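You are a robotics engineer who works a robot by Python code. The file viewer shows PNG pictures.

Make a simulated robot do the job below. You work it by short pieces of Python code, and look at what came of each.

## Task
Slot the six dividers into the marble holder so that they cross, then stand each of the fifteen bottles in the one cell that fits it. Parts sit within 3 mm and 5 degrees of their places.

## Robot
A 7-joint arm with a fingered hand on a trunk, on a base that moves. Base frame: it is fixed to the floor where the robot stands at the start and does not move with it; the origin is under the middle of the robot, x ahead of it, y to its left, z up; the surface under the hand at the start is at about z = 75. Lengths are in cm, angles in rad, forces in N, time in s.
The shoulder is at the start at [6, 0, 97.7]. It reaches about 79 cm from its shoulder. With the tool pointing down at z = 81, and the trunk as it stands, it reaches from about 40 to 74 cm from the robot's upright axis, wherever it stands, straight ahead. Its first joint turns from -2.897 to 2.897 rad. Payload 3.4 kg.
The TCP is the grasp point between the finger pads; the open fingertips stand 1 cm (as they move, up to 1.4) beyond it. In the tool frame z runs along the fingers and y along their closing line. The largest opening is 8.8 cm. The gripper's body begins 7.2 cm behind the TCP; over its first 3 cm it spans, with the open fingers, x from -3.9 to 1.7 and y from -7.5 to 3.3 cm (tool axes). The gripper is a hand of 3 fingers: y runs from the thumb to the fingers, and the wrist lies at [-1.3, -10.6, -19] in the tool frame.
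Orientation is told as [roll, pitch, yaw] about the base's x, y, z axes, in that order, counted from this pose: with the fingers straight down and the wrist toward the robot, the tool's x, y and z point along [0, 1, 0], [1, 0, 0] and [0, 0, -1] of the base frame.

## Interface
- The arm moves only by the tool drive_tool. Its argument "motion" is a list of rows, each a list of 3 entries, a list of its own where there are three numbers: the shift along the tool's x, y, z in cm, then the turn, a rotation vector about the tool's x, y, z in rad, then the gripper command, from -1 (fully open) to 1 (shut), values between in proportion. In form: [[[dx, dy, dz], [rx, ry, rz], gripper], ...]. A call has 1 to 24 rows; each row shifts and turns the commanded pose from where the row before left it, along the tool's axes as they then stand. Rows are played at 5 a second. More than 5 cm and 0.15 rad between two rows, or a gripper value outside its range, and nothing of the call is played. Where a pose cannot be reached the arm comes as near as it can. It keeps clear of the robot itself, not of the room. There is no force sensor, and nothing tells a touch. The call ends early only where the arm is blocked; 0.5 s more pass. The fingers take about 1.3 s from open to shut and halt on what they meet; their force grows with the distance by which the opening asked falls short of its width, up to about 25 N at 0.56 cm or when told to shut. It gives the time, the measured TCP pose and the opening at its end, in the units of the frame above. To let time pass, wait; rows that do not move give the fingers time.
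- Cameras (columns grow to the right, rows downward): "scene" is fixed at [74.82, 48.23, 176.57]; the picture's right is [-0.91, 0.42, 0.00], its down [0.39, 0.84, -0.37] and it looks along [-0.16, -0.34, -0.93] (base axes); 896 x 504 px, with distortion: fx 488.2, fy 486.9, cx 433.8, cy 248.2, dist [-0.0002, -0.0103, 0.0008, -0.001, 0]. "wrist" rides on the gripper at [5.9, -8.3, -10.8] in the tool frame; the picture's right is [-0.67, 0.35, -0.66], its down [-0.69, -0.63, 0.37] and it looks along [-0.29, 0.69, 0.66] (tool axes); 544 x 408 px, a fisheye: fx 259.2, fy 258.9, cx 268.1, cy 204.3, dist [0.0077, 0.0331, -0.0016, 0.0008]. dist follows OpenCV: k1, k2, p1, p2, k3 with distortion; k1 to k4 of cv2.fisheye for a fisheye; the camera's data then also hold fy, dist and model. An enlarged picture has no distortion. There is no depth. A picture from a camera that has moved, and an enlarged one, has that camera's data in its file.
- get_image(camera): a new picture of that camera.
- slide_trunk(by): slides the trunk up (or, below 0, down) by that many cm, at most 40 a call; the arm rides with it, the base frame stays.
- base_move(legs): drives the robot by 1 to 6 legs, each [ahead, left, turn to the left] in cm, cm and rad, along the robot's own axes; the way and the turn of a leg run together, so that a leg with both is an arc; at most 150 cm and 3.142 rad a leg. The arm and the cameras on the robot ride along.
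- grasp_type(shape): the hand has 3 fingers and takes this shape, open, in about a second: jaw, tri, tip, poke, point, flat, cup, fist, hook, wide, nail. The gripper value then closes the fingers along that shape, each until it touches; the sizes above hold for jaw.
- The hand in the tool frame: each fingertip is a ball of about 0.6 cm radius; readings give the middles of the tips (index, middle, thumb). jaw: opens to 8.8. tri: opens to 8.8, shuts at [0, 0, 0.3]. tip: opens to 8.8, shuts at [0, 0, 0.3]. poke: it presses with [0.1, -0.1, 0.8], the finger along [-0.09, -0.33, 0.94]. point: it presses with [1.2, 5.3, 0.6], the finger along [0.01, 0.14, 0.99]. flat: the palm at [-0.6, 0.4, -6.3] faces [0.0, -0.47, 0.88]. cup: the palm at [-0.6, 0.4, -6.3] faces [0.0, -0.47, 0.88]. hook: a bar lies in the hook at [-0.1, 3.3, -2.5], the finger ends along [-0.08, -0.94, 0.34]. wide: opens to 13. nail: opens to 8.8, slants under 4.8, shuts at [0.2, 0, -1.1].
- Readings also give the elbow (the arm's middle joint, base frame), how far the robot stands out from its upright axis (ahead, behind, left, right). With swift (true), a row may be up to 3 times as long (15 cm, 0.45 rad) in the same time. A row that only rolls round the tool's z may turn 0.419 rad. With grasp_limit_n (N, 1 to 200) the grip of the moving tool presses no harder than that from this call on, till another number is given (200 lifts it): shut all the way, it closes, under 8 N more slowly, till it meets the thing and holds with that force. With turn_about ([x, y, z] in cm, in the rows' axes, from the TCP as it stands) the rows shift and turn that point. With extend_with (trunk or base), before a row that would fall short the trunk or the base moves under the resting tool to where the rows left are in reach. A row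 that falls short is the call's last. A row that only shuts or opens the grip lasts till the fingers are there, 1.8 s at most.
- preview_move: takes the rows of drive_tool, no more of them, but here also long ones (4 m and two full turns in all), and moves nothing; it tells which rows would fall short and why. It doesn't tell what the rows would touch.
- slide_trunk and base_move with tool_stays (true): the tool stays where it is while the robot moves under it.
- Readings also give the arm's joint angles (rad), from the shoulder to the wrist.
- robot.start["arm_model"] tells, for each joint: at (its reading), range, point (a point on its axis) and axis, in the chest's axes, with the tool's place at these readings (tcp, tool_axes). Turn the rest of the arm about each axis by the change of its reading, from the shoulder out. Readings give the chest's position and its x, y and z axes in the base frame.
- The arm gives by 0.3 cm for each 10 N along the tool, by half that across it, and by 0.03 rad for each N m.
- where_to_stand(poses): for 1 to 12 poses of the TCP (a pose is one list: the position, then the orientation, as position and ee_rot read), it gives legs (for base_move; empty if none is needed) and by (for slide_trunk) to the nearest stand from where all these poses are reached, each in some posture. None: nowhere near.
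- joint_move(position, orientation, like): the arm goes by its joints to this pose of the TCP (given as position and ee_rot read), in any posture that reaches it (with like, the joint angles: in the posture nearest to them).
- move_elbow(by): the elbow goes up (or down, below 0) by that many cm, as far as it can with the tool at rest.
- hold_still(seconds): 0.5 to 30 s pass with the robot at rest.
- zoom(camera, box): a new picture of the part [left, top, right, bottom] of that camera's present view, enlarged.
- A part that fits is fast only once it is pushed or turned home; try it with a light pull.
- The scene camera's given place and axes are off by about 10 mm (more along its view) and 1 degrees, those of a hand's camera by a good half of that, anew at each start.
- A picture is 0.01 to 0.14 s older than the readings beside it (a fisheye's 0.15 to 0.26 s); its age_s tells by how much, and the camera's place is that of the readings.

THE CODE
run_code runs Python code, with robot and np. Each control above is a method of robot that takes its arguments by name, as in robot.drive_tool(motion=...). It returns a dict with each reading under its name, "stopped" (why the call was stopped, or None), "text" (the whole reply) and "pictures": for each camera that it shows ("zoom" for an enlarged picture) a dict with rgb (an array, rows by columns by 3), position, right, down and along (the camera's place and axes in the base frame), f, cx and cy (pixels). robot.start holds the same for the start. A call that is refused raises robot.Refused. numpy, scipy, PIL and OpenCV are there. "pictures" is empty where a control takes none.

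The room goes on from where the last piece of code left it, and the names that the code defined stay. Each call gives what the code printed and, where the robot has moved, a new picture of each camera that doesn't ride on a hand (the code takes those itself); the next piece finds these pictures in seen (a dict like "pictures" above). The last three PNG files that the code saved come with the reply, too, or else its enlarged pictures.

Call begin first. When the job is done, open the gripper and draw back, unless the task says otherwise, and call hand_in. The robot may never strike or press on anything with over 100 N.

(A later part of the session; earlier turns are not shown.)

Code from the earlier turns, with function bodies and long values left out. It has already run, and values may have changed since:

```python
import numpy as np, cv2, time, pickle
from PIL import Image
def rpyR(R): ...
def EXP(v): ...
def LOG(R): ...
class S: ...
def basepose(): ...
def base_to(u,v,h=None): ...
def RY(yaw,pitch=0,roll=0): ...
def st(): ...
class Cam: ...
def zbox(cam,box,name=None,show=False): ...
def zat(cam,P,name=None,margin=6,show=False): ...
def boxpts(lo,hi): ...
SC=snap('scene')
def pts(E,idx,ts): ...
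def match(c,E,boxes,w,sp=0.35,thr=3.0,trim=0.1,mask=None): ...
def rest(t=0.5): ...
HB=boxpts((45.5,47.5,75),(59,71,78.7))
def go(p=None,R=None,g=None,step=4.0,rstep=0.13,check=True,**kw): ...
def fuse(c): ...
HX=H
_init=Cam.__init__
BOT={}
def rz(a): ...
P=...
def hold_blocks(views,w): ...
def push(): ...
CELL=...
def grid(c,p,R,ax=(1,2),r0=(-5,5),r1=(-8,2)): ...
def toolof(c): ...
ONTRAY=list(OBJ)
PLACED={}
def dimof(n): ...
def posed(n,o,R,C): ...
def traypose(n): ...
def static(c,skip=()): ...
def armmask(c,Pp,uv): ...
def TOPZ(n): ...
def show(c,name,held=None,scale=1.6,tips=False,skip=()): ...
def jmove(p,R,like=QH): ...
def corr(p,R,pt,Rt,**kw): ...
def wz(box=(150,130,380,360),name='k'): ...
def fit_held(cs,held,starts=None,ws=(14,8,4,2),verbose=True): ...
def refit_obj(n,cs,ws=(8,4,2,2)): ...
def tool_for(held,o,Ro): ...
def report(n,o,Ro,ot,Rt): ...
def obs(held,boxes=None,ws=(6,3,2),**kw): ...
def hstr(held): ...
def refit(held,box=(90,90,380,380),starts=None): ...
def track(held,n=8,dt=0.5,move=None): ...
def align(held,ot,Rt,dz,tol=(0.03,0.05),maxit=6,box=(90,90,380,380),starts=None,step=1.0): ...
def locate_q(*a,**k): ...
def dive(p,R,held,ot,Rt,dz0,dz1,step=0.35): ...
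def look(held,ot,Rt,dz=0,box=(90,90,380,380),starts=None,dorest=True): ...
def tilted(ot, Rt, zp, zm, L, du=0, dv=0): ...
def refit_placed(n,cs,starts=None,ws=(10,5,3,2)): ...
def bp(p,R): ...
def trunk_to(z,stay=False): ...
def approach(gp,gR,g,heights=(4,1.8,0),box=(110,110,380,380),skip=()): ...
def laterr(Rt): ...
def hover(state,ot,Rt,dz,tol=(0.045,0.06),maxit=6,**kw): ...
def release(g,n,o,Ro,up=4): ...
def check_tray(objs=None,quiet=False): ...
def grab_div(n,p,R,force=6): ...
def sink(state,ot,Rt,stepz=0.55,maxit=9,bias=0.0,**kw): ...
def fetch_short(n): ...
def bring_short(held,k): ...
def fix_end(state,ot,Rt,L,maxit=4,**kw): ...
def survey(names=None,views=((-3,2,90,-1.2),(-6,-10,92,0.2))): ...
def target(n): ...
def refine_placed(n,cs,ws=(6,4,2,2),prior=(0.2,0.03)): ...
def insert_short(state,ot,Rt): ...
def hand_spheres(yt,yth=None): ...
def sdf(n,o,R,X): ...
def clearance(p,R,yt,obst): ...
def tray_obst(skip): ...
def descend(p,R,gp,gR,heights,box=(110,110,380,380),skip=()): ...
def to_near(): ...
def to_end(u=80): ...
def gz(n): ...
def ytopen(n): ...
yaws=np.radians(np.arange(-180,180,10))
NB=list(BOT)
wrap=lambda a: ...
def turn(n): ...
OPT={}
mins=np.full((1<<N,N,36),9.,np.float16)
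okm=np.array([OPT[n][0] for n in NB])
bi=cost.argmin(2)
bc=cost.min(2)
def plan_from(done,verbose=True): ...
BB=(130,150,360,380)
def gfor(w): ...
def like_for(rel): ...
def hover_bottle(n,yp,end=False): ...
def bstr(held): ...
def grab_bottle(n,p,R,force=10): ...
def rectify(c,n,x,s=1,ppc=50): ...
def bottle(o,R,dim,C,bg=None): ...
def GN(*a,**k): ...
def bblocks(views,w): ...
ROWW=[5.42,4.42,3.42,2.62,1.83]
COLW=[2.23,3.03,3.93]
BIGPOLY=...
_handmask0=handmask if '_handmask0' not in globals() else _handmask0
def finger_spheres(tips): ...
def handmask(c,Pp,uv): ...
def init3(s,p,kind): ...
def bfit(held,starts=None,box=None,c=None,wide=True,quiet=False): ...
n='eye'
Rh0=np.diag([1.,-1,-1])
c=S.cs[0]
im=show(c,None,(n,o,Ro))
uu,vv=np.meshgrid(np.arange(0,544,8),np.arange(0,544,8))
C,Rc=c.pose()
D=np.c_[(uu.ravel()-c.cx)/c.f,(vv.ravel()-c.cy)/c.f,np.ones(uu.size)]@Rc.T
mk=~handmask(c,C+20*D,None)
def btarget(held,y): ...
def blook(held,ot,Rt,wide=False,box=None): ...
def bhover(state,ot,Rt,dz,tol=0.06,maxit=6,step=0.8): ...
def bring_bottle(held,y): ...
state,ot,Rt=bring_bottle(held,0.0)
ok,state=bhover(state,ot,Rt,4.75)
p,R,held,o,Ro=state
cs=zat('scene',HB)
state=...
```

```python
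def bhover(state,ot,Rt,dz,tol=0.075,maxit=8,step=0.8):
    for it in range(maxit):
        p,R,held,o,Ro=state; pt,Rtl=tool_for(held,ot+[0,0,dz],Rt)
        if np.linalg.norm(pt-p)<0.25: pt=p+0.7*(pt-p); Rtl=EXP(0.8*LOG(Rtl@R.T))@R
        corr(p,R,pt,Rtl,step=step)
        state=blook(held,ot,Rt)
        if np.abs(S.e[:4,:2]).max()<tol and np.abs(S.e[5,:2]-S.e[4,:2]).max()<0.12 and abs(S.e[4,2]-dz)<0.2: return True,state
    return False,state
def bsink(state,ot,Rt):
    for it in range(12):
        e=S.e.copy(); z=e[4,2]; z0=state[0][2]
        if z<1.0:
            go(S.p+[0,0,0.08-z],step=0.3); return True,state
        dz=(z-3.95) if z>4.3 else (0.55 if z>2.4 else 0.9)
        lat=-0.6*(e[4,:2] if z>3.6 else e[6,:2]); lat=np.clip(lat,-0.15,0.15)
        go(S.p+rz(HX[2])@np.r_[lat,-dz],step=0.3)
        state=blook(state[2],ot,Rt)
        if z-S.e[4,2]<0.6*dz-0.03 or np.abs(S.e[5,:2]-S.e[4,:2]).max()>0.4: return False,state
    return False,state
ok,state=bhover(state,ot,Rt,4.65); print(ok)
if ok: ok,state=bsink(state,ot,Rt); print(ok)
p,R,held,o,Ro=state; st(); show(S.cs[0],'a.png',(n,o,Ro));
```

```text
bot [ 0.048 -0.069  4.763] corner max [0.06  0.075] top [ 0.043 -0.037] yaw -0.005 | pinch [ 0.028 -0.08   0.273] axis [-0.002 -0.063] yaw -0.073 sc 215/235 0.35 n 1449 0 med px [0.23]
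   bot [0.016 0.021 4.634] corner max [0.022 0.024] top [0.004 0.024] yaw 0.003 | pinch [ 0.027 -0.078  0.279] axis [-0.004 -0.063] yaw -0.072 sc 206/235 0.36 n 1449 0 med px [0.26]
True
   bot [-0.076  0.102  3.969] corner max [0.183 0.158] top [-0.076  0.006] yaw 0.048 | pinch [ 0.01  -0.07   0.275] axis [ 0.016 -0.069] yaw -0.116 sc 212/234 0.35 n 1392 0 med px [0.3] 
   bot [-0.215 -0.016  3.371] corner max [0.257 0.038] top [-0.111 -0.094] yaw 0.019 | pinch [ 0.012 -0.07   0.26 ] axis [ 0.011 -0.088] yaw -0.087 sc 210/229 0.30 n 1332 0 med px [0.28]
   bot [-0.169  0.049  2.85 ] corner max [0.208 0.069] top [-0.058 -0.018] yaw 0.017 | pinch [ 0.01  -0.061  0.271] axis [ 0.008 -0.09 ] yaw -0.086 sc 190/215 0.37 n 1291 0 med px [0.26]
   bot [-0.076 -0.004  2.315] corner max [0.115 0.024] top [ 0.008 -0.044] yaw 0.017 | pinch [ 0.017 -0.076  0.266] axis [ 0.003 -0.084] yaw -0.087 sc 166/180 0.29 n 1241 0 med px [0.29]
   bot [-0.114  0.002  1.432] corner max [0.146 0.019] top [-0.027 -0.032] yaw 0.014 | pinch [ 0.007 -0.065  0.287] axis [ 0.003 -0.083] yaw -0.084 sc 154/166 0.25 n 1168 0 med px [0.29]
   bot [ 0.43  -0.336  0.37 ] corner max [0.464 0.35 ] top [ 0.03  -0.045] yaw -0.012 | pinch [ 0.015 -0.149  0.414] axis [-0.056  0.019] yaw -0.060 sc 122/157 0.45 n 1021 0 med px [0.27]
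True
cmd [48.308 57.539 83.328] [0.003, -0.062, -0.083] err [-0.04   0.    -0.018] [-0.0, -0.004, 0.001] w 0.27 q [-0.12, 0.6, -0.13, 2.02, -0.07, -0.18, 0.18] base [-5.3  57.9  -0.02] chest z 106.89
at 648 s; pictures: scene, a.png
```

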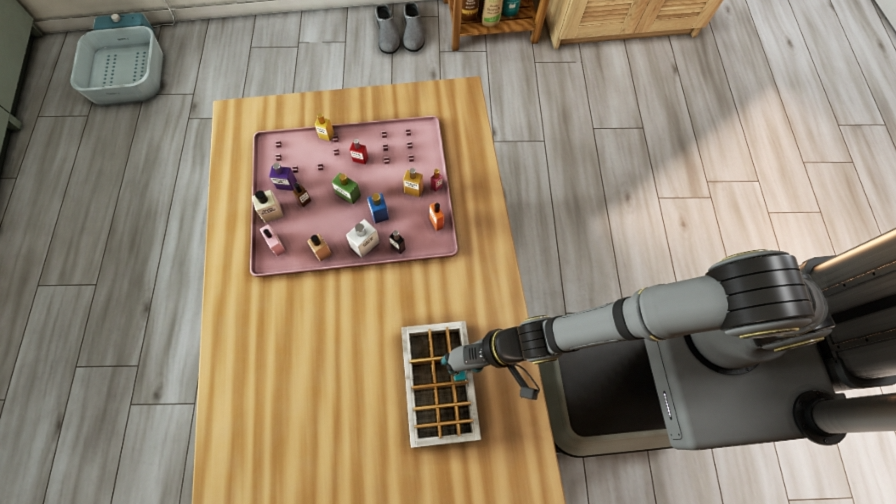

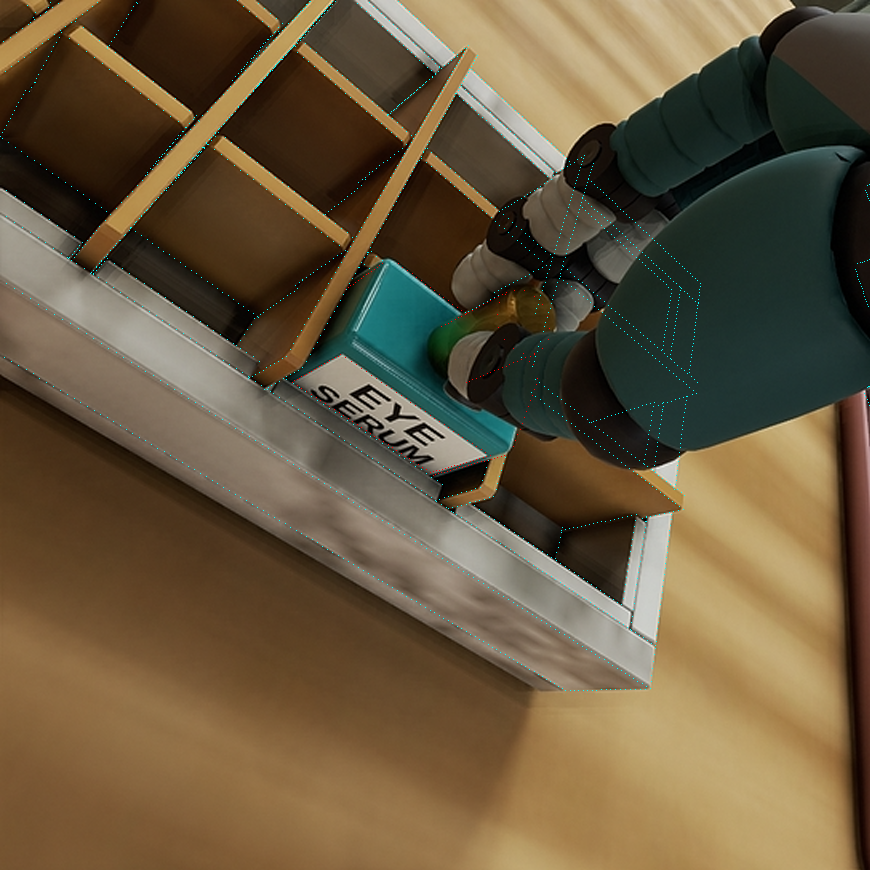

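```python
def brelease(n,ot,Rt):
    go(g=gfor(2*dimof(n)[3]+0.6)); rest(); PLACED[n]=(ot,Rt)
    go(S.p+[0,0,2.6],step=0.8); rest()
    c1=zbox('wrist',(110,130,380,400)); locate_q([c1],ws=(6,3,2),skip=(n,))
    go(S.p+[0,0,6],step=2); rest()
    c2=zbox('wrist',(110,170,340,400)); locate_q([c2],ws=(6,3,2),skip=(n,))
    refine_placed(n,[c1,c2],ws=(8,5,3,2),prior=(0.2,0.02)); S.cs=[c1,c2]
    go(np.r_[S.p[:2],96],step=2.5)
go(S.p+[0,0,-0.12]); brelease('eye',ot,Rt); show(S.cs[0],'a.png');
cs=zat('scene',HB); show(cs,'b.png',scale=1.5);
```

```text
eye [(129, 0.34), (160, 0.37)]  end+ [-0.095  0.049  0.076] end- [-0.058  0.068  0.038] top [-0.039  0.035  0.057] rot [0.0048, 0.0076, 0.0086]
at 654 s; pictures: scene, a.png, b.png
```

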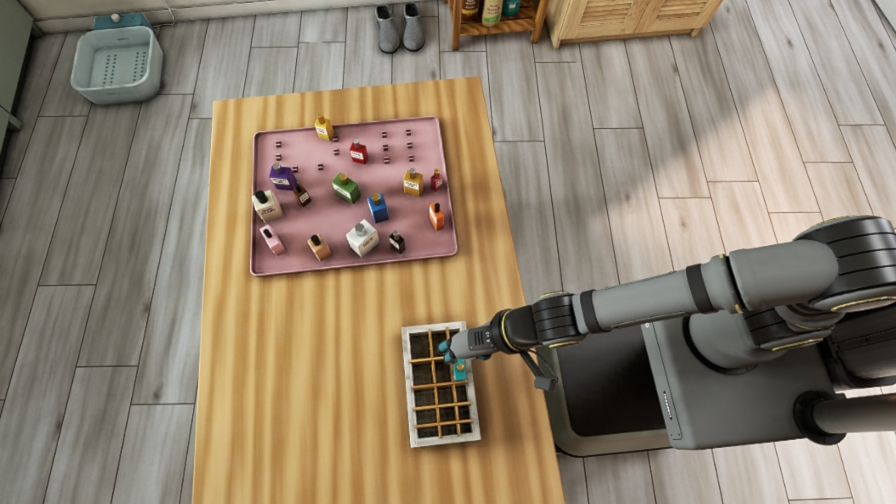

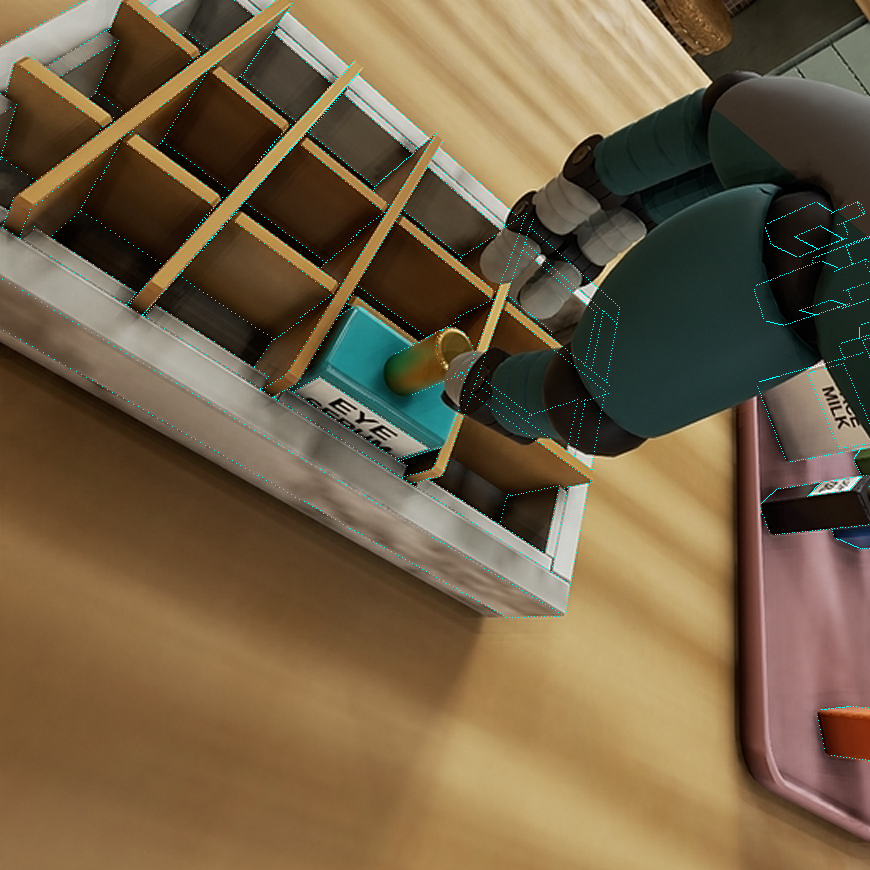

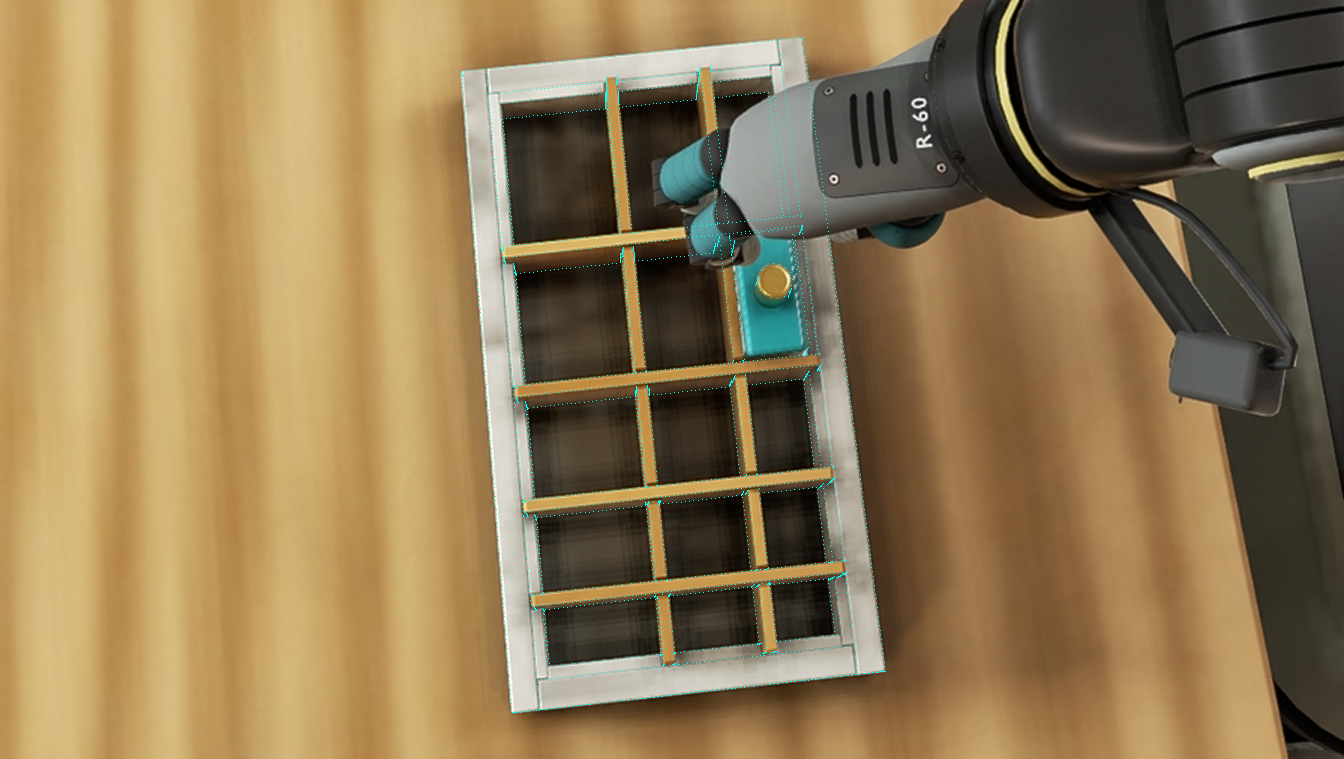

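```python
def options(n):
    ok=np.zeros(36,bool); pk=np.zeros(36); side=['']*36; o,_=traypose(n)
    for i,y in enumerate(yaws):
        if abs(y)>np.radians(101): continue
        best=None
        for k in (-1,0,1):
            yp=wrap(y+HX[2]-turn(n)+k*np.pi)
            for sd,pen in (('near',0),('end',1.0),('far',1.6)):
                if sd=='end': rel=wrap(yp-np.pi/2); d=o[1]-10.6*np.cos(rel)-(-49+6)
                elif sd=='far': rel=wrap(yp-np.pi); d=(133-6)-o[0]-10.6*np.cos(rel)
                else: rel=yp; d=o[0]-10.6*np.cos(rel)-9.3
                if d<(55.6 if sd=='near' else 53) and abs(rel)<np.radians(100) and clearance(o+[0,0,gz(n)],RY(yp),ytopen(n)+0.2,tray_obst(n))[0]>0.6:
                    if best is None or abs(rel)+pen*2<best[0]: best=(abs(rel)+pen*2,yp,sd)
        if best: ok[i]=True; pk[i]=best[1]; side[i]=best[2]
    return ok,pk,side
def replan():
    global okm,bi,bc
    for n in ONTRAY: OPT[n]=options(n)
    okm=np.array([OPT[n][0] for n in NB]); pen=np.array([[{'near':0,'end':.05,'far':.08,'':0}[s_] for s_ in OPT[n][2]] if len(OPT[n])>2 else [0]*36 for n in NB])
    cost=np.where(okm[None],10*np.maximum(0,0.9-mins.astype(np.float32))**2+0.08*(yaws**2)[None,None]+pen[None],99)
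    bi=cost.argmin(2); bc=cost.min(2)
    PL,c=plan_from([n for n in PLACED if n in BOT],False)
    PL=[x+(OPT[x[0]][2][int(round(np.degrees(x[1])/10))+18],) for x in PL]
    for n,y,yp,c,sd in PL: print('%-8s place %4.0f pick %4.0f clear %.2f'%(n,np.degrees(y),np.degrees(yp),c),sd,CELL[n])
    return PL
PLAN=replan()
for uv in [(72,90),(160,60),(160,90),(100,104),(135,103)]: print(uv,SC.hit(*uv,0),SC.hit(*uv,15))
```

```text
rose     place    0 pick -154 clear 2.56 far (0, 0)
fig      place  -50 pick   -3 clear 1.14 near (0, 1)
gloss    place   20 pick   59 clear 7.70 near (4, 0)
brow     place    0 pick  128 clear 1.35 end (3, 0)
lash     place  -40 pick  -87 clear 0.98 near (4, 1)
nailoil  place  -40 pick  117 clear 0.75 end (3, 1)
hair     place  -10 pick  -34 clear 0.93 near (3, 2)
nailcol  place    0 pick   67 clear 1.40 near (2, 0)
tint     place  -50 pick  159 clear 0.93 far (2, 1)
toner    place  -30 pick   73 clear 0.88 near (2, 2)
lipoil   place   20 pick  -52 clear 0.97 near (4, 2)
milk     place  -30 pick  -81 clear 1.01 near (0, 2)
night    place  -40 pick   37 clear 0.90 end (1, 1)
sun      place  -40 pick   66 clear 0.93 end (1, 2)
(72, 90) [198.925 -94.894   0.   ] [186.844 -80.964  15.   ]
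(160, 60) [ 161.188 -108.055    0.   ] [152.287 -93.017  15.   ]
(160, 90) [159.511 -90.444   0.   ] [150.752 -76.889  15.   ]
(100, 104) [185.232 -85.534   0.   ] [174.305 -72.393  15.   ]
(135, 103) [169.843 -84.353   0.   ] [160.212 -71.312  15.   ]
at 654 s; pictures: none, as the robot has not moved
```

```python
def options(n):
    ok=np.zeros(36,bool); pk=np.zeros(36); side=['']*36; o,_=traypose(n)
    for i,y in enumerate(yaws):
        if abs(y)>np.radians(101): continue
        best=None
        for k in (-1,0,1):
            yp=wrap(y+HX[2]-turn(n)+k*np.pi)
            for sd,pen in (('near',0),('end',1.0)):
                if sd=='end': rel=wrap(yp-np.pi/2); d=o[1]-10.6*np.cos(rel)-(-46.3+6)
                else: rel=yp; d=o[0]-10.6*np.cos(rel)-9.5
                if d<(55.4 if n in('rose','tint') else 54) and abs(rel)<np.radians(100) and clearance(o+[0,0,gz(n)],RY(yp),ytopen(n)+0.2,tray_obst(n))[0]>0.6:
                    if best is None or abs(rel)+pen*2<best[0]: best=(abs(rel)+pen*2,yp,sd)
        if best: ok[i]=True; pk[i]=best[1]; side[i]=best[2]
    return ok,pk,side
PLAN=replan()
```

```text
rose     place   50 pick   76 clear 1.73 end (0, 0)
fig      place  -50 pick   -3 clear 1.14 near (0, 1)
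gloss    place   20 pick   59 clear 7.70 near (4, 0)
brow     place    0 pick  128 clear 1.35 end (3, 0)
lash     place  -40 pick  -87 clear 0.98 near (4, 1)
nailoil  place  -40 pick  117 clear 0.75 end (3, 1)
hair     place  -10 pick  -34 clear 0.93 near (3, 2)
nailcol  place    0 pick   67 clear 1.40 near (2, 0)
tint     place  -40 pick  -11 clear 0.78 near (2, 1)
toner    place  -30 pick   73 clear 0.88 near (2, 2)
lipoil   place   20 pick  -52 clear 0.97 near (4, 2)
milk     place   30 pick  -21 clear 1.01 near (0, 2)
night    place  -40 pick   37 clear 0.90 end (1, 1)
sun      place  -40 pick   66 clear 0.93 end (1, 2)
at 654 s; pictures: none, as the robot has not moved
```

```python
def carry_pose():
    bu,bv,bh=basepose(); d=rz(bh); go(np.r_[S.p[:2],max(S.p[2],96)],step=2.5)
    y=wrap(rpyR(S.R)[2]-bh); go(np.array([bu,bv,98])+d@np.array([48,0,0]),RY(bh+np.clip(y,-0.5,0.5)),step=2.5,rstep=0.1)
def at_end(): return basepose()[2]>0.8
def hover_bottle(n,yp,side='near'):
    o,_=traypose(n); gR=RY(yp); wr=o+gR@np.array([-1.3,-10.6,0]); end=side=='end'; rel=wrap(yp-np.pi/2) if end else yp
    carry_pose()
    if end:
        if not at_end(): to_end(float(wr[0]))
        vb=float(np.clip(wr[1]-6-44,-52,-46.3)); base_to(float(wr[0]),vb,np.pi/2); dist=wr[1]-6-basepose()[1]
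    else:
        if at_end(): base_to(basepose()[0],-52); to_near()
        ub=float(np.clip(wr[0]-6-44,-6,3.3)); base_to(ub-1.5,float(wr[1]),0); base_to(ub,float(wr[1]),0); dist=wr[0]-6-basepose()[0]
    trunk_to(106 if (dist>51 or abs(rel)>1.0) else 99)
    gp=o+[0,0,gz(n)]-gR[:,1]*0.03
    jmove(np.r_[gp[:2]-rz(basepose()[2])[:2,0]*3,95],gR,like=like_for(rel))
    check_tray()
    cl=clearance(gp,gR,ytopen(n)+0.2,tray_obst(n)); assert cl[0]>0.4,cl
    go(gp+[0,0,5],gR,g=gfor(2*dimof(n)[3]+1.0),step=2); rest()
    c=zbox('wrist',(110,110,380,380)); S.cs=[c]; p,R=locate_q([c],ws=(8,4,2)); print('  at',p-gp,S.msg[:32]); x=refit_obj(n,[c],ws=(4,2,2))
    if np.abs(x-P[n])[:2].max()>0.3 or float(S.msg.split('[')[1].split(']')[0])>0.7: raise RuntimeError('bottle is not where expected')
    p,R=descend(p,R,gp,gR,(2.2,0.0))
    if np.abs(p-gp)[:2].max()>0.13 or abs(p-gp)[2]>0.15: p,R=descend(p,R,gp,gR,(0.0,))
    return p,R
def grab_bottle(n,p,R,force=None):
    d=dimof(n); force=force or (5 if d[0]*d[1]*d[2]<70 else 7)
    r=go(g=1.0,grasp_limit_n=force); r=rest(); print('  w',r['grip_width'],r['fingertips'])
    ONTRAY.remove(n); o,Ro=traypose(n); held=(n,R.T@(o-p),R.T@Ro); S.pin=held[1]+held[2]@np.array([0,0,gz(n)-0.3]); S.pin[:2]=[0.02,-0.05]
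    p,R,held,o,Ro=bfit(held); S.held=held
    go(S.p+[0,0,1.5],step=0.5); rest(); p,R,held,o,Ro=bfit(held); S.held=held; show(S.cs[0],'a.png',(n,o,Ro))
    if o[2]<76.6 or S.q[0]<0.6*S.q[2]: raise RuntimeError('not lifted or poor fit')
    go(np.r_[S.p[:2],94.5],step=2); rest(); out=bfit(held); S.held=out[2]; return out
n,y,yp,_,side=PLAN[0]
p,R=hover_bottle(n,yp,side); st()
p,R,held,o,Ro=grab_bottle(n,p,R)
```

```text
base [-12.712  11.562  -0.031]
base [-11.794   9.684   1.53 ]
base [-12.213 -52.747   1.515]
base [ 86.466 -53.077   1.562]
base [ 83.831 -46.048   1.558]
cmd [85.252 21.848 95.   ] [0.0, 0.0, 1.331] err [ 0.042 -0.031 -0.09 ] [0.0, -0.003, -0.002] w 1.92 q [-0.1, 0.8, -0.16, 1.14, -0.08, 0.58, 0.31] base [ 83.84 -46.05   1.56] chest z 106.31
tray doubts []
  at [-0.054  0.008  4.987] loc: n 361 0 med px [0.33] d [-0
rose moved [-0.004 -0.007 -0.002] n 229 med [0.32]
  at [-0.015  0.05   2.175] [0.001, 0.003, -0.002] loc: n 337 0 med px [0.34] d [-0
  at [ 0.067  0.108 -0.104] [0.001, 0.004, -0.001] loc: n 284 0 med px [0.36] d [-0
cmd [85.359 24.79  82.631] [0.001, 0.002, 1.334] err [ 0.007  0.249 -0.061] [0.003, 0.002, -0.006] w 2.29 q [-0.08, 1.18, -0.15, 0.89, -0.07, 0.46, 0.35] base [ 83.84 -46.05   1.56] chest z 106.22
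  w 0.44 [[0.75, 0.78, 0.41], [-0.76, 0.93, 0.3], [-0.04, -0.94, 0.34]]
   pinch [-0.005  0.166  0.168] axis [ 0.006 -0.01 ] yaw -2.250 o [85.299 25.049 75.502] sc [235, 235, 235, 235, 235, 235, 235] n 266 med 0.23
   pinch [0.027 0.178 0.183] axis [-0.023 -0.02 ] yaw -2.241 o [85.428 24.912 77.085] sc [233, 233, 233, 233, 233, 233, 233] n 268 med 0.22
   pinch [0.011 0.163 0.156] axis [-0.013 -0.021] yaw -2.238 o [85.331 25.    87.578] sc [231, 230, 228, 228, 230, 230, 231] n 268 med 0.32
at 687 s; pictures: scene, a.png
```

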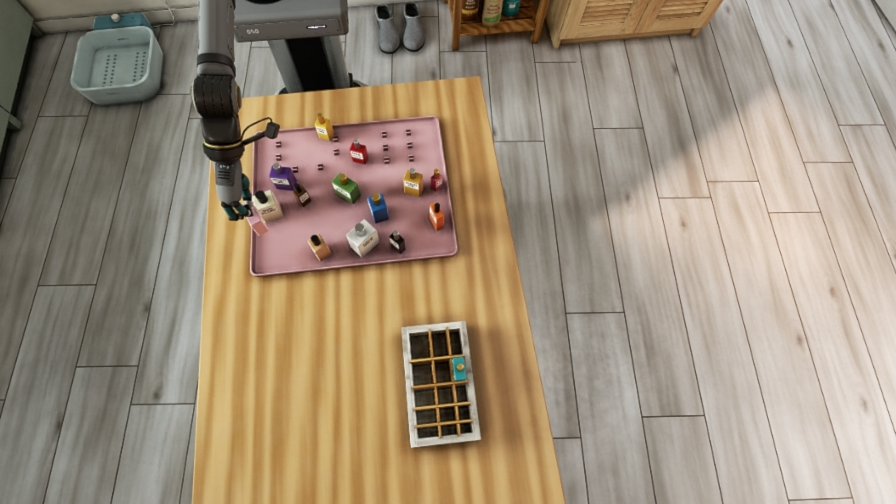

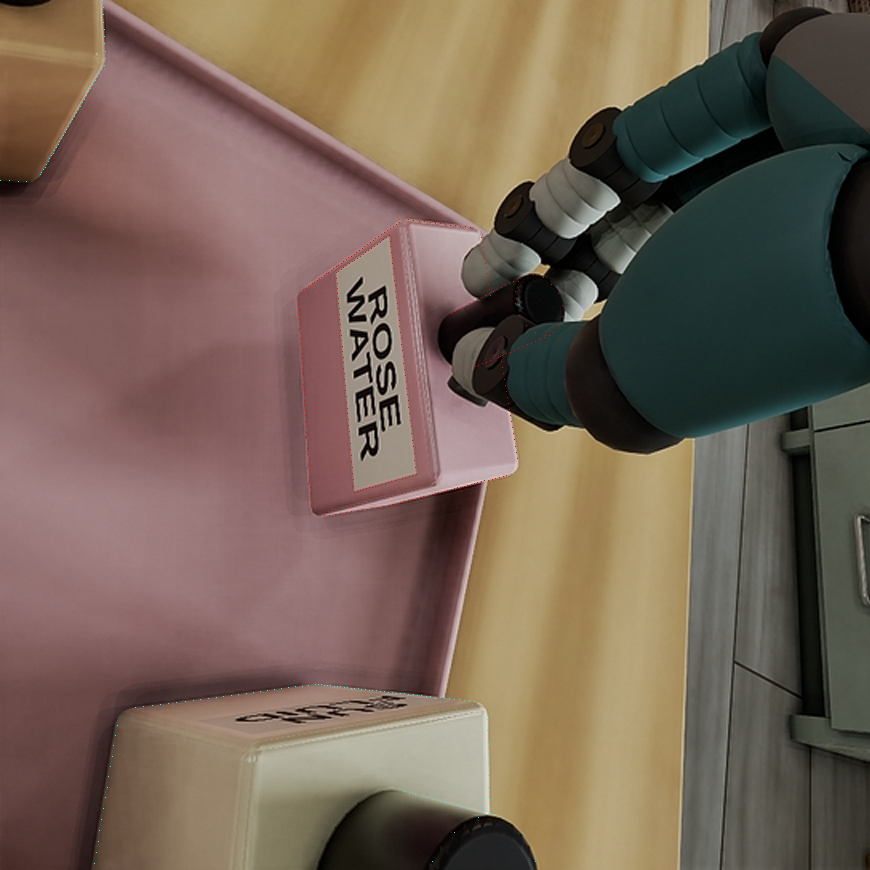

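```python
def bring_bottle(held,y):
    ot,Rt=btarget(held,y); pt,Rtool=tool_for(held,ot+[0,0,10],Rt); wr=pt+Rtool@np.array([-1.3,-10.6,0])
    carry_pose()
    if at_end(): base_to(basepose()[0],-52); to_near()
    base_to(float(np.clip(wr[0]-6-42,-6,2.5)),float(wr[1]),0)
    if S.last['chest position'][2]>101: trunk_to(98,stay=True)
    go(np.r_[pt[:2],max(pt[2],97.5)],Rtool,step=2.5,rstep=0.1); st()
    S.qref=0; state=blook(held,ot,Rt,wide=True); S.qref=S.q[0]; S.state=state
    if S.q[0]<0.6*S.q[2]: raise RuntimeError('poor fit')
    ok,state=bhover(state,ot,Rt,9.6,tol=0.2,maxit=3,step=1.5); S.state=state
    n=held[0]; pf,Rf=tool_for(state[2],ot,Rt); cl=clearance(pf,Rf,ytopen(n),{m:PLACED[m] for m in PLACED}); print('  finger room',cl,'tool',np.round(rpyR(Rf),2))
    if cl[0]<0.15: raise RuntimeError('no finger room')
    return state,ot,Rt
def bsink(state,ot,Rt):
    off=None
    for it in range(12):
        e=S.e.copy(); z=e[4,2]
        if z<2.45 and off is None: off=z-state[0][2]; pin=e[6,:2]-(state[0]@rz(HX[2]))[:2]
        if off is not None:
            # mostly hidden from here on: go by the hand, watch that the bottle follows
            zk=state[0][2]+off
            if zk<1.35:
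                go(S.p+[0,0,0.04-zk],step=0.3); return True,state
            lat=np.clip(-0.6*((state[0]@rz(HX[2]))[:2]+pin),-0.12,0.12); dz=zk-1.1
            go(S.p+rz(HX[2])@np.r_[lat,-dz],step=0.3); state=blook(state[2],ot,Rt)
            if S.e[4,2]>z-0.6*dz: return False,state
            continue
        dz=(z-3.95) if z>4.3 else 0.6
        lat=-0.6*(e[4,:2] if z>3.6 else e[6,:2]); lat=np.clip(lat,-0.15,0.15)
        go(S.p+rz(HX[2])@np.r_[lat,-dz],step=0.3)
        state=blook(state[2],ot,Rt)
        if z-S.e[4,2]<0.6*dz-0.03 or np.abs(S.e[5,:2]-S.e[4,:2]).max()>0.4: return False,state
    return False,state
def put(state,ot,Rt):
    n=state[2][0]
    ok,state=bhover(state,ot,Rt,4.65); S.state=state
    if ok: ok,state=bsink(state,ot,Rt); S.state=state
    show(S.cs[0],'b.png',(n,state[3],state[4]))
    if not ok: st(); raise RuntimeError('not in')
    brelease(n,ot,Rt); show(S.cs[0],'c.png')
state,ot,Rt=bring_bottle(held,y); put(state,ot,Rt)
```

```text
base [ 83.877 -51.756   1.559]
base [-10.067 -51.94    1.559]
base [-11.547   8.513   1.55 ]
base [-12.282   9.504   0.037]
base [-5.62  42.319  0.007]
cmd [48.035 51.865 97.5  ] [0.013, -0.021, 0.893] err [ 0.211  0.049 -0.13 ] [0.001, 0.006, 0.001] w 0.3 q [-0.21, 0.33, -0.27, 1.54, 0.76, 0.99, -1.25] base [-5.63 42.31  0.01] chest z 98.07
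   bot [ 0.166  0.016 14.151] corner max [0.192 0.027] top [0.235 0.035] yaw -0.010 | pinch [0.02  0.209 0.16 ] axis [-0.008 -0.031] yaw -2.228 sc 234/264 0.24 n 1923 0 med px [0.25]
   bot [-0.366 -0.138  9.58 ] corner max [0.402 0.154] top [-0.178 -0.11 ] yaw -0.013 | pinch [-0.038  0.249  0.197] axis [ 0.024 -0.055] yaw -2.216 sc 175/239 0.49 n 1595 0 med px [0.26]
   bot [ 0.063 -0.045  9.614] corner max [0.084 0.053] top [-0.059 -0.045] yaw 0.008 | pinch [0.021 0.212 0.159] axis [-0.002 -0.034] yaw -2.228 sc 243/266 0.24 n 1616 0 med px [0.26]
   bot [0.08  0.026 9.66 ] corner max [0.083 0.027] top [0.038 0.023] yaw -0.001 | pinch [0.021 0.212 0.16 ] axis [-0.004 -0.034] yaw -2.228 sc 244/266 0.24 n 1633 0 med px [0.26]
  finger room (1.5405104636098519, 'LA') tool [ 0.   -0.03  0.9 ]
   bot [-0.113  0.041  4.688] corner max [0.135 0.05 ] top [-0.112  0.037] yaw 0.008 | pinch [0.028 0.204 0.15 ] axis [-0.004 -0.033] yaw -2.230 sc 248/266 0.21 n 1174 0 med px [0.31]
   bot [-0.017  0.077  4.623] corner max [0.021 0.079] top [-0.012  0.077] yaw -0.002 | pinch [0.027 0.205 0.149] axis [-0.003 -0.033] yaw -2.229 sc 251/269 0.24 n 1178 0 med px [0.3] 
   bot [-0.151 -0.055  4.651] corner max [0.233 0.091] top [-0.052  0.065] yaw -0.030 | pinch [0.043 0.225 0.127] axis [-0.003 -0.063] yaw -2.201 sc 252/270 0.23 n 1184 0 med px [0.3] 
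   bot [ 0.061 -0.036  4.704] corner max [0.076 0.043] top [ 0.05  -0.047] yaw -0.005 | pinch [0.04  0.211 0.132] axis [-0.003 -0.059] yaw -2.201 sc 252/270 0.23 n 1277 0 med px [0.28]
   bot [ 0.037 -0.031  4.59 ] corner max [0.052 0.037] top [ 0.034 -0.043] yaw -0.006 | pinch [0.039 0.211 0.134] axis [-0.003 -0.059] yaw -2.201 sc 250/269 0.22 n 1259 0 med px [0.3] 
   bot [ 0.012 -0.015  4.031] corner max [0.057 0.034] top [ 0.015 -0.034] yaw 0.017 | pinch [0.025 0.213 0.14 ] axis [-0.002 -0.059] yaw -2.223 sc 249/268 0.24 n 1203 0 med px [0.32]
   bot [0.032 0.074 3.482] corner max [0.074 0.092] top [0.04 0.07] yaw 0.016 | pinch [0.022 0.217 0.147] axis [-0.002 -0.062] yaw -2.222 sc 250/268 0.26 n 1183 0 med px [0.38]
   bot [-0.025 -0.061  2.878] corner max [0.07 0.08] top [-0.017 -0.085] yaw 0.017 | pinch [0.019 0.213 0.146] axis [-0.001 -0.058] yaw -2.223 sc 249/268 0.25 n 1109 0 med px [0.32]
   bot [0.208 0.12  2.188] corner max [0.221 0.124] top [-0.105  0.034] yaw 0.004 | pinch [0.14  0.063 0.111] axis [-0.045 -0.013] yaw -2.209 sc 180/250 0.48 n 1007 0 med px [0.38]
   bot [0.068 0.017 1.051] corner max [0.098 0.03 ] top [ 0.078 -0.039] yaw 0.011 | pinch [0.028 0.182 0.137] axis [ 0.003 -0.054] yaw -2.218 sc 205/219 0.20 n 907 0 med px [0.34] 
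rose [(187, 0.23), (215, 0.26)]  end+ [0.084 0.076 0.012] end- [0.059 0.066 0.014] top [0.051 0.061 0.013] rot [0.0018, -0.0039, 0.0046]
at 738 s; pictures: scene, b.png, c.png
```

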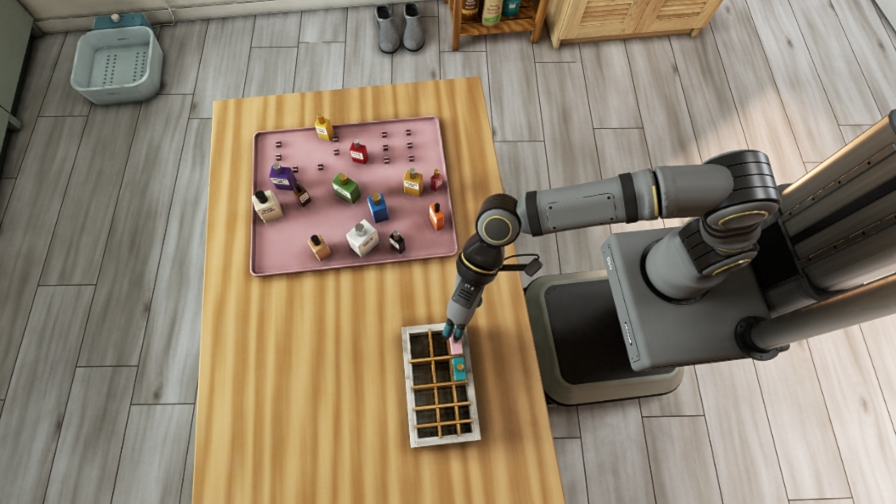

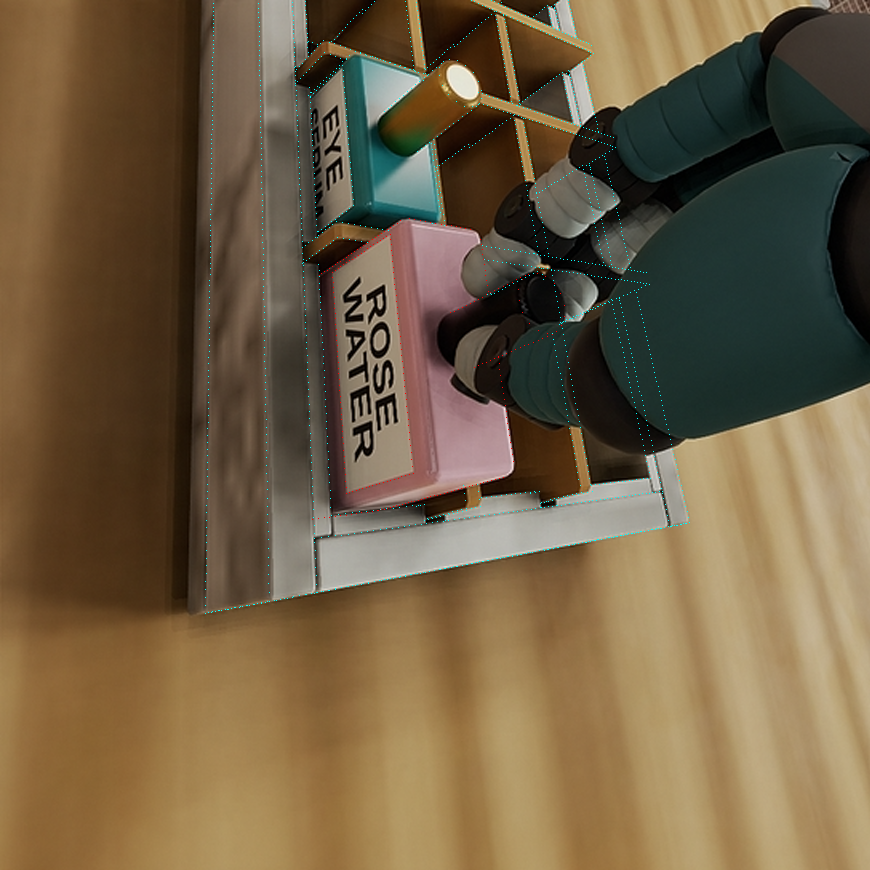

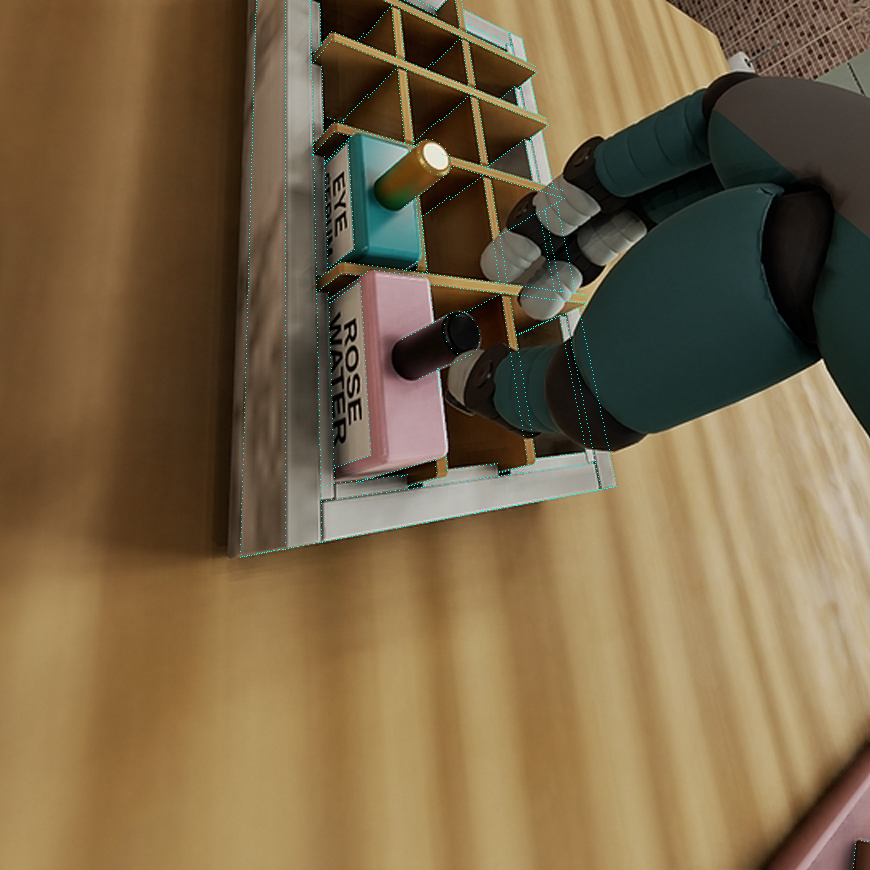

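```python
def bfit(held,starts=None,box=None,c=None,wide=True,quiet=False):
    n=held[0]
    if c is None: c=zbox('wrist',box or BB); locate_q([c],ws=(6,3,2))
    p,R=toolof(c); C=c.pose()[0]; top=np.array([0,0,gz(n)-0.3]); oc=p+R@held[1]
    B0=[b for b in static(c)[1] if np.linalg.norm(b[0]-oc)<16 and b[0][2]+b[2][2]>oc[2]-0.5]
    pin0=held[1]+held[2]@top
    def hp_(h): Rh=EXP(h[3:])@held[2]; oh=pin0+h[:3]-Rh@top; return p+R@oh,R@Rh,oh,Rh
    tr=[([0]*6,(4,3,2)),([0]*6,(8,5,3,2)),([0]*6,(16,10,6,3,2))]
    if wide: tr+=[([0,0,0,x,y,z],(14,8,5,3,2)) for x,y,z in ((.07,0,0),(-.07,0,0),(0,.07,0),(0,-.07,0),(0,0,.15),(0,0,-.15))]
    best=None; scs=[]
    for s0,ws in tr:
        Q={'h':np.array(s0,float)}
        for w in ws:
            o,Ro,_,_=hp_(Q['h']); e,b=posed(n,o,Ro,C); M=match(c,e,b+B0,w,sp=0.12,thr=4,trim=0.1,mask=handmask)
            def fn(h,M=M,sg=max(0.7,w/3)):
                o,Ro,_,_=hp_(h); return ((c.proj(pts(posed(n,o,Ro,C)[0],M[0],M[1]))-M[2])*M[3]).sum(1)/sg
            GN(Q,[(lambda h:np.r_[(pin0+h[:3]-S.pin)/[.15,.15,.12],h[3:]/0.3],['h'],None),(fn,['h'],M[4]*0.1)],3)
        S.cull=False; r=fn(Q['h']); S.cull=True; sc=(M[4]*np.exp(-0.5*(r/1.3)**2)).sum(); scs.append(int(sc))
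        if best is None or sc>best[0]: best=(sc,Q['h'].copy(),len(r),np.median(abs(r))*0.7)
    o,Ro,oh,Rh=hp_(best[1]); held=(n,oh,Rh); S.cs=[c]; S.q=best
    if not quiet: print('  ',bstr(held),'o',o,'sc',scs,'n',best[2],'med %.2f'%best[3])
    return p,R,held,o,Ro
def do(name):
    n,y,yp,_,side=[x for x in PLAN if x[0]==name][0]; print('=====',n)
    p,R=hover_bottle(n,yp,side); p,R,held,o,Ro=grab_bottle(n,p,R)
    state,ot,Rt=bring_bottle(held,y); S.tgt=(ot,Rt); put(state,ot,Rt)
do('fig')
```

```text
===== fig
base [ 1.943 13.365 -0.004]
base [ 3.15  12.761 -0.002]
cmd [65.477 13.695 95.   ] [0.0, 0.0, -0.044] err [-0.061  0.15  -0.01 ] [-0.002, 0.003, 0.001] w 1.65 q [-0.02, 0.48, -0.03, 1.42, -0.02, 0.6, 0.05] base [ 3.14 12.77 -0.  ] chest z 99.16
tray doubts [('nailoil', 0.56, 9)]
  at [-0.026  0.021  4.897] loc: n 911 0 med px [0.32] d [-0
fig moved [-0.024  0.039  0.037] n 170 med [0.44]
  at [-0.008 -0.023  2.224] [0.005, 0.0, -0.007] loc: n 863 0 med px [0.28] d [ 0
  at [ 0.048  0.006 -0.045] [-0.004, 0.001, 0.002] loc: n 727 0 med px [0.27] d [ 0
  w 0.75 [[0.68, 0.77, 0.38], [-0.84, 0.9, 0.33], [-0.01, -1.33, 0.34]]
   pinch [-0.027 -0.147  0.22 ] axis [-0.006 -0.005] yaw 2.218 o [68.324 13.599 75.542] sc [35, 136, 132, 137, 132, 135, 132, 137, 132] n 155 med 0.12
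   pinch [-0.071 -0.033  0.344] axis [-0.042 -0.016] yaw 2.244 o [68.276 13.141 77.084] sc [141, 125, 132, 130, 129, 134, 126, 131, 127] n 154 med 0.21
   pinch [-0.104  0.045  0.374] axis [-0.021 -0.026] yaw 2.198 o [68.352 13.58  86.922] sc [129, 118, 119, 118, 117, 117, 119, 118, 118] n 151 med 0.34
base [-3.157 60.884 -0.013]
cmd [51.372 52.068 97.5  ] [0.021, -0.026, -0.955] err [-0.03  -0.131 -0.08 ] [-0.002, 0.006, -0.001] w 0.8 q [-0.04, 0.29, -0.05, 1.61, -0.66, 0.91, 1.27] base [-3.15 60.86 -0.01] chest z 99.14
   bot [-0.024  0.047 13.553] corner max [0.129 0.108] top [-0.034 -0.002] yaw -0.038 | pinch [-0.093 -0.047  0.347] axis [-0.01  -0.029] yaw 2.236 sc 123/152 0.49 n 1094 0 med px [0.3] 
   bot [-0.133  0.193  9.773] corner max [0.153 0.205] top [-0.049  0.134] yaw 0.007 | pinch [-0.064 -0.059  0.273] axis [-0.016 -0.046] yaw 2.226 sc 120/153 0.42 n 986 0 med px [0.28] 
   bot [0.077 0.034 9.483] corner max [0.088 0.04 ] top [ 0.064 -0.009] yaw 0.004 | pinch [-0.084 -0.04   0.32 ] axis [-0.016 -0.045] yaw 2.229 sc 118/153 0.39 n 1035 0 med px [0.28]
  finger room (1.2174622525806578, 'rose') tool [ 0.02 -0.05 -0.92]
   bot [-0.041 -0.048  4.761] corner max [0.054 0.056] top [-0.051  0.021] yaw -0.005 | pinch [-0.035 -0.14   0.24 ] axis [-0.023 -0.038] yaw 2.229 sc 136/152 0.19 n 939 0 med px [0.33] 
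   bot [-0.019 -0.     3.935] corner max [0.034 0.009] top [-0.026  0.08 ] yaw -0.006 | pinch [-0.04  -0.135  0.201] axis [-0.024 -0.037] yaw 2.230 sc 134/152 0.20 n 935 0 med px [0.35] 
   bot [-0.035  0.136  3.317] corner max [0.057 0.149] top [-0.039  0.133] yaw -0.008 | pinch [-0.061 -0.113  0.247] axis [-0.015 -0.05 ] yaw 2.234 sc 118/129 0.15 n 926 0 med px [0.36] 
   bot [-0.008  0.085  2.729] corner max [0.065 0.118] top [-0.086 -0.071] yaw 0.021 | pinch [-0.094 -0.107  0.26 ] axis [ 0.011 -0.064] yaw 2.206 sc 116/125 0.17 n 912 0 med px [0.39] 
   bot [-0.006  0.084  2.206] corner max [0.068 0.12 ] top [-0.056 -0.009] yaw 0.023 | pinch [-0.083 -0.095  0.243] axis [ 0.    -0.058] yaw 2.204 sc 106/114 0.13 n 904 0 med px [0.37] 
   bot [0.054 0.141 0.98 ] corner max [0.139 0.19 ] top [0.031 0.091] yaw 0.031 | pinch [-0.078 -0.088  0.227] axis [-0.008 -0.056] yaw 2.195 sc 84/91 0.08 n 848 0 med px [0.38] 
fig [(115, 0.13), (166, 0.17)]  end+ [ 0.118  0.124 -0.023] end- [0.095 0.111 0.046] top [0.093 0.037 0.011] rot [0.0142, -0.0027, 0.0042]
at 785 s; pictures: scene, a.png, b.png, c.png
```

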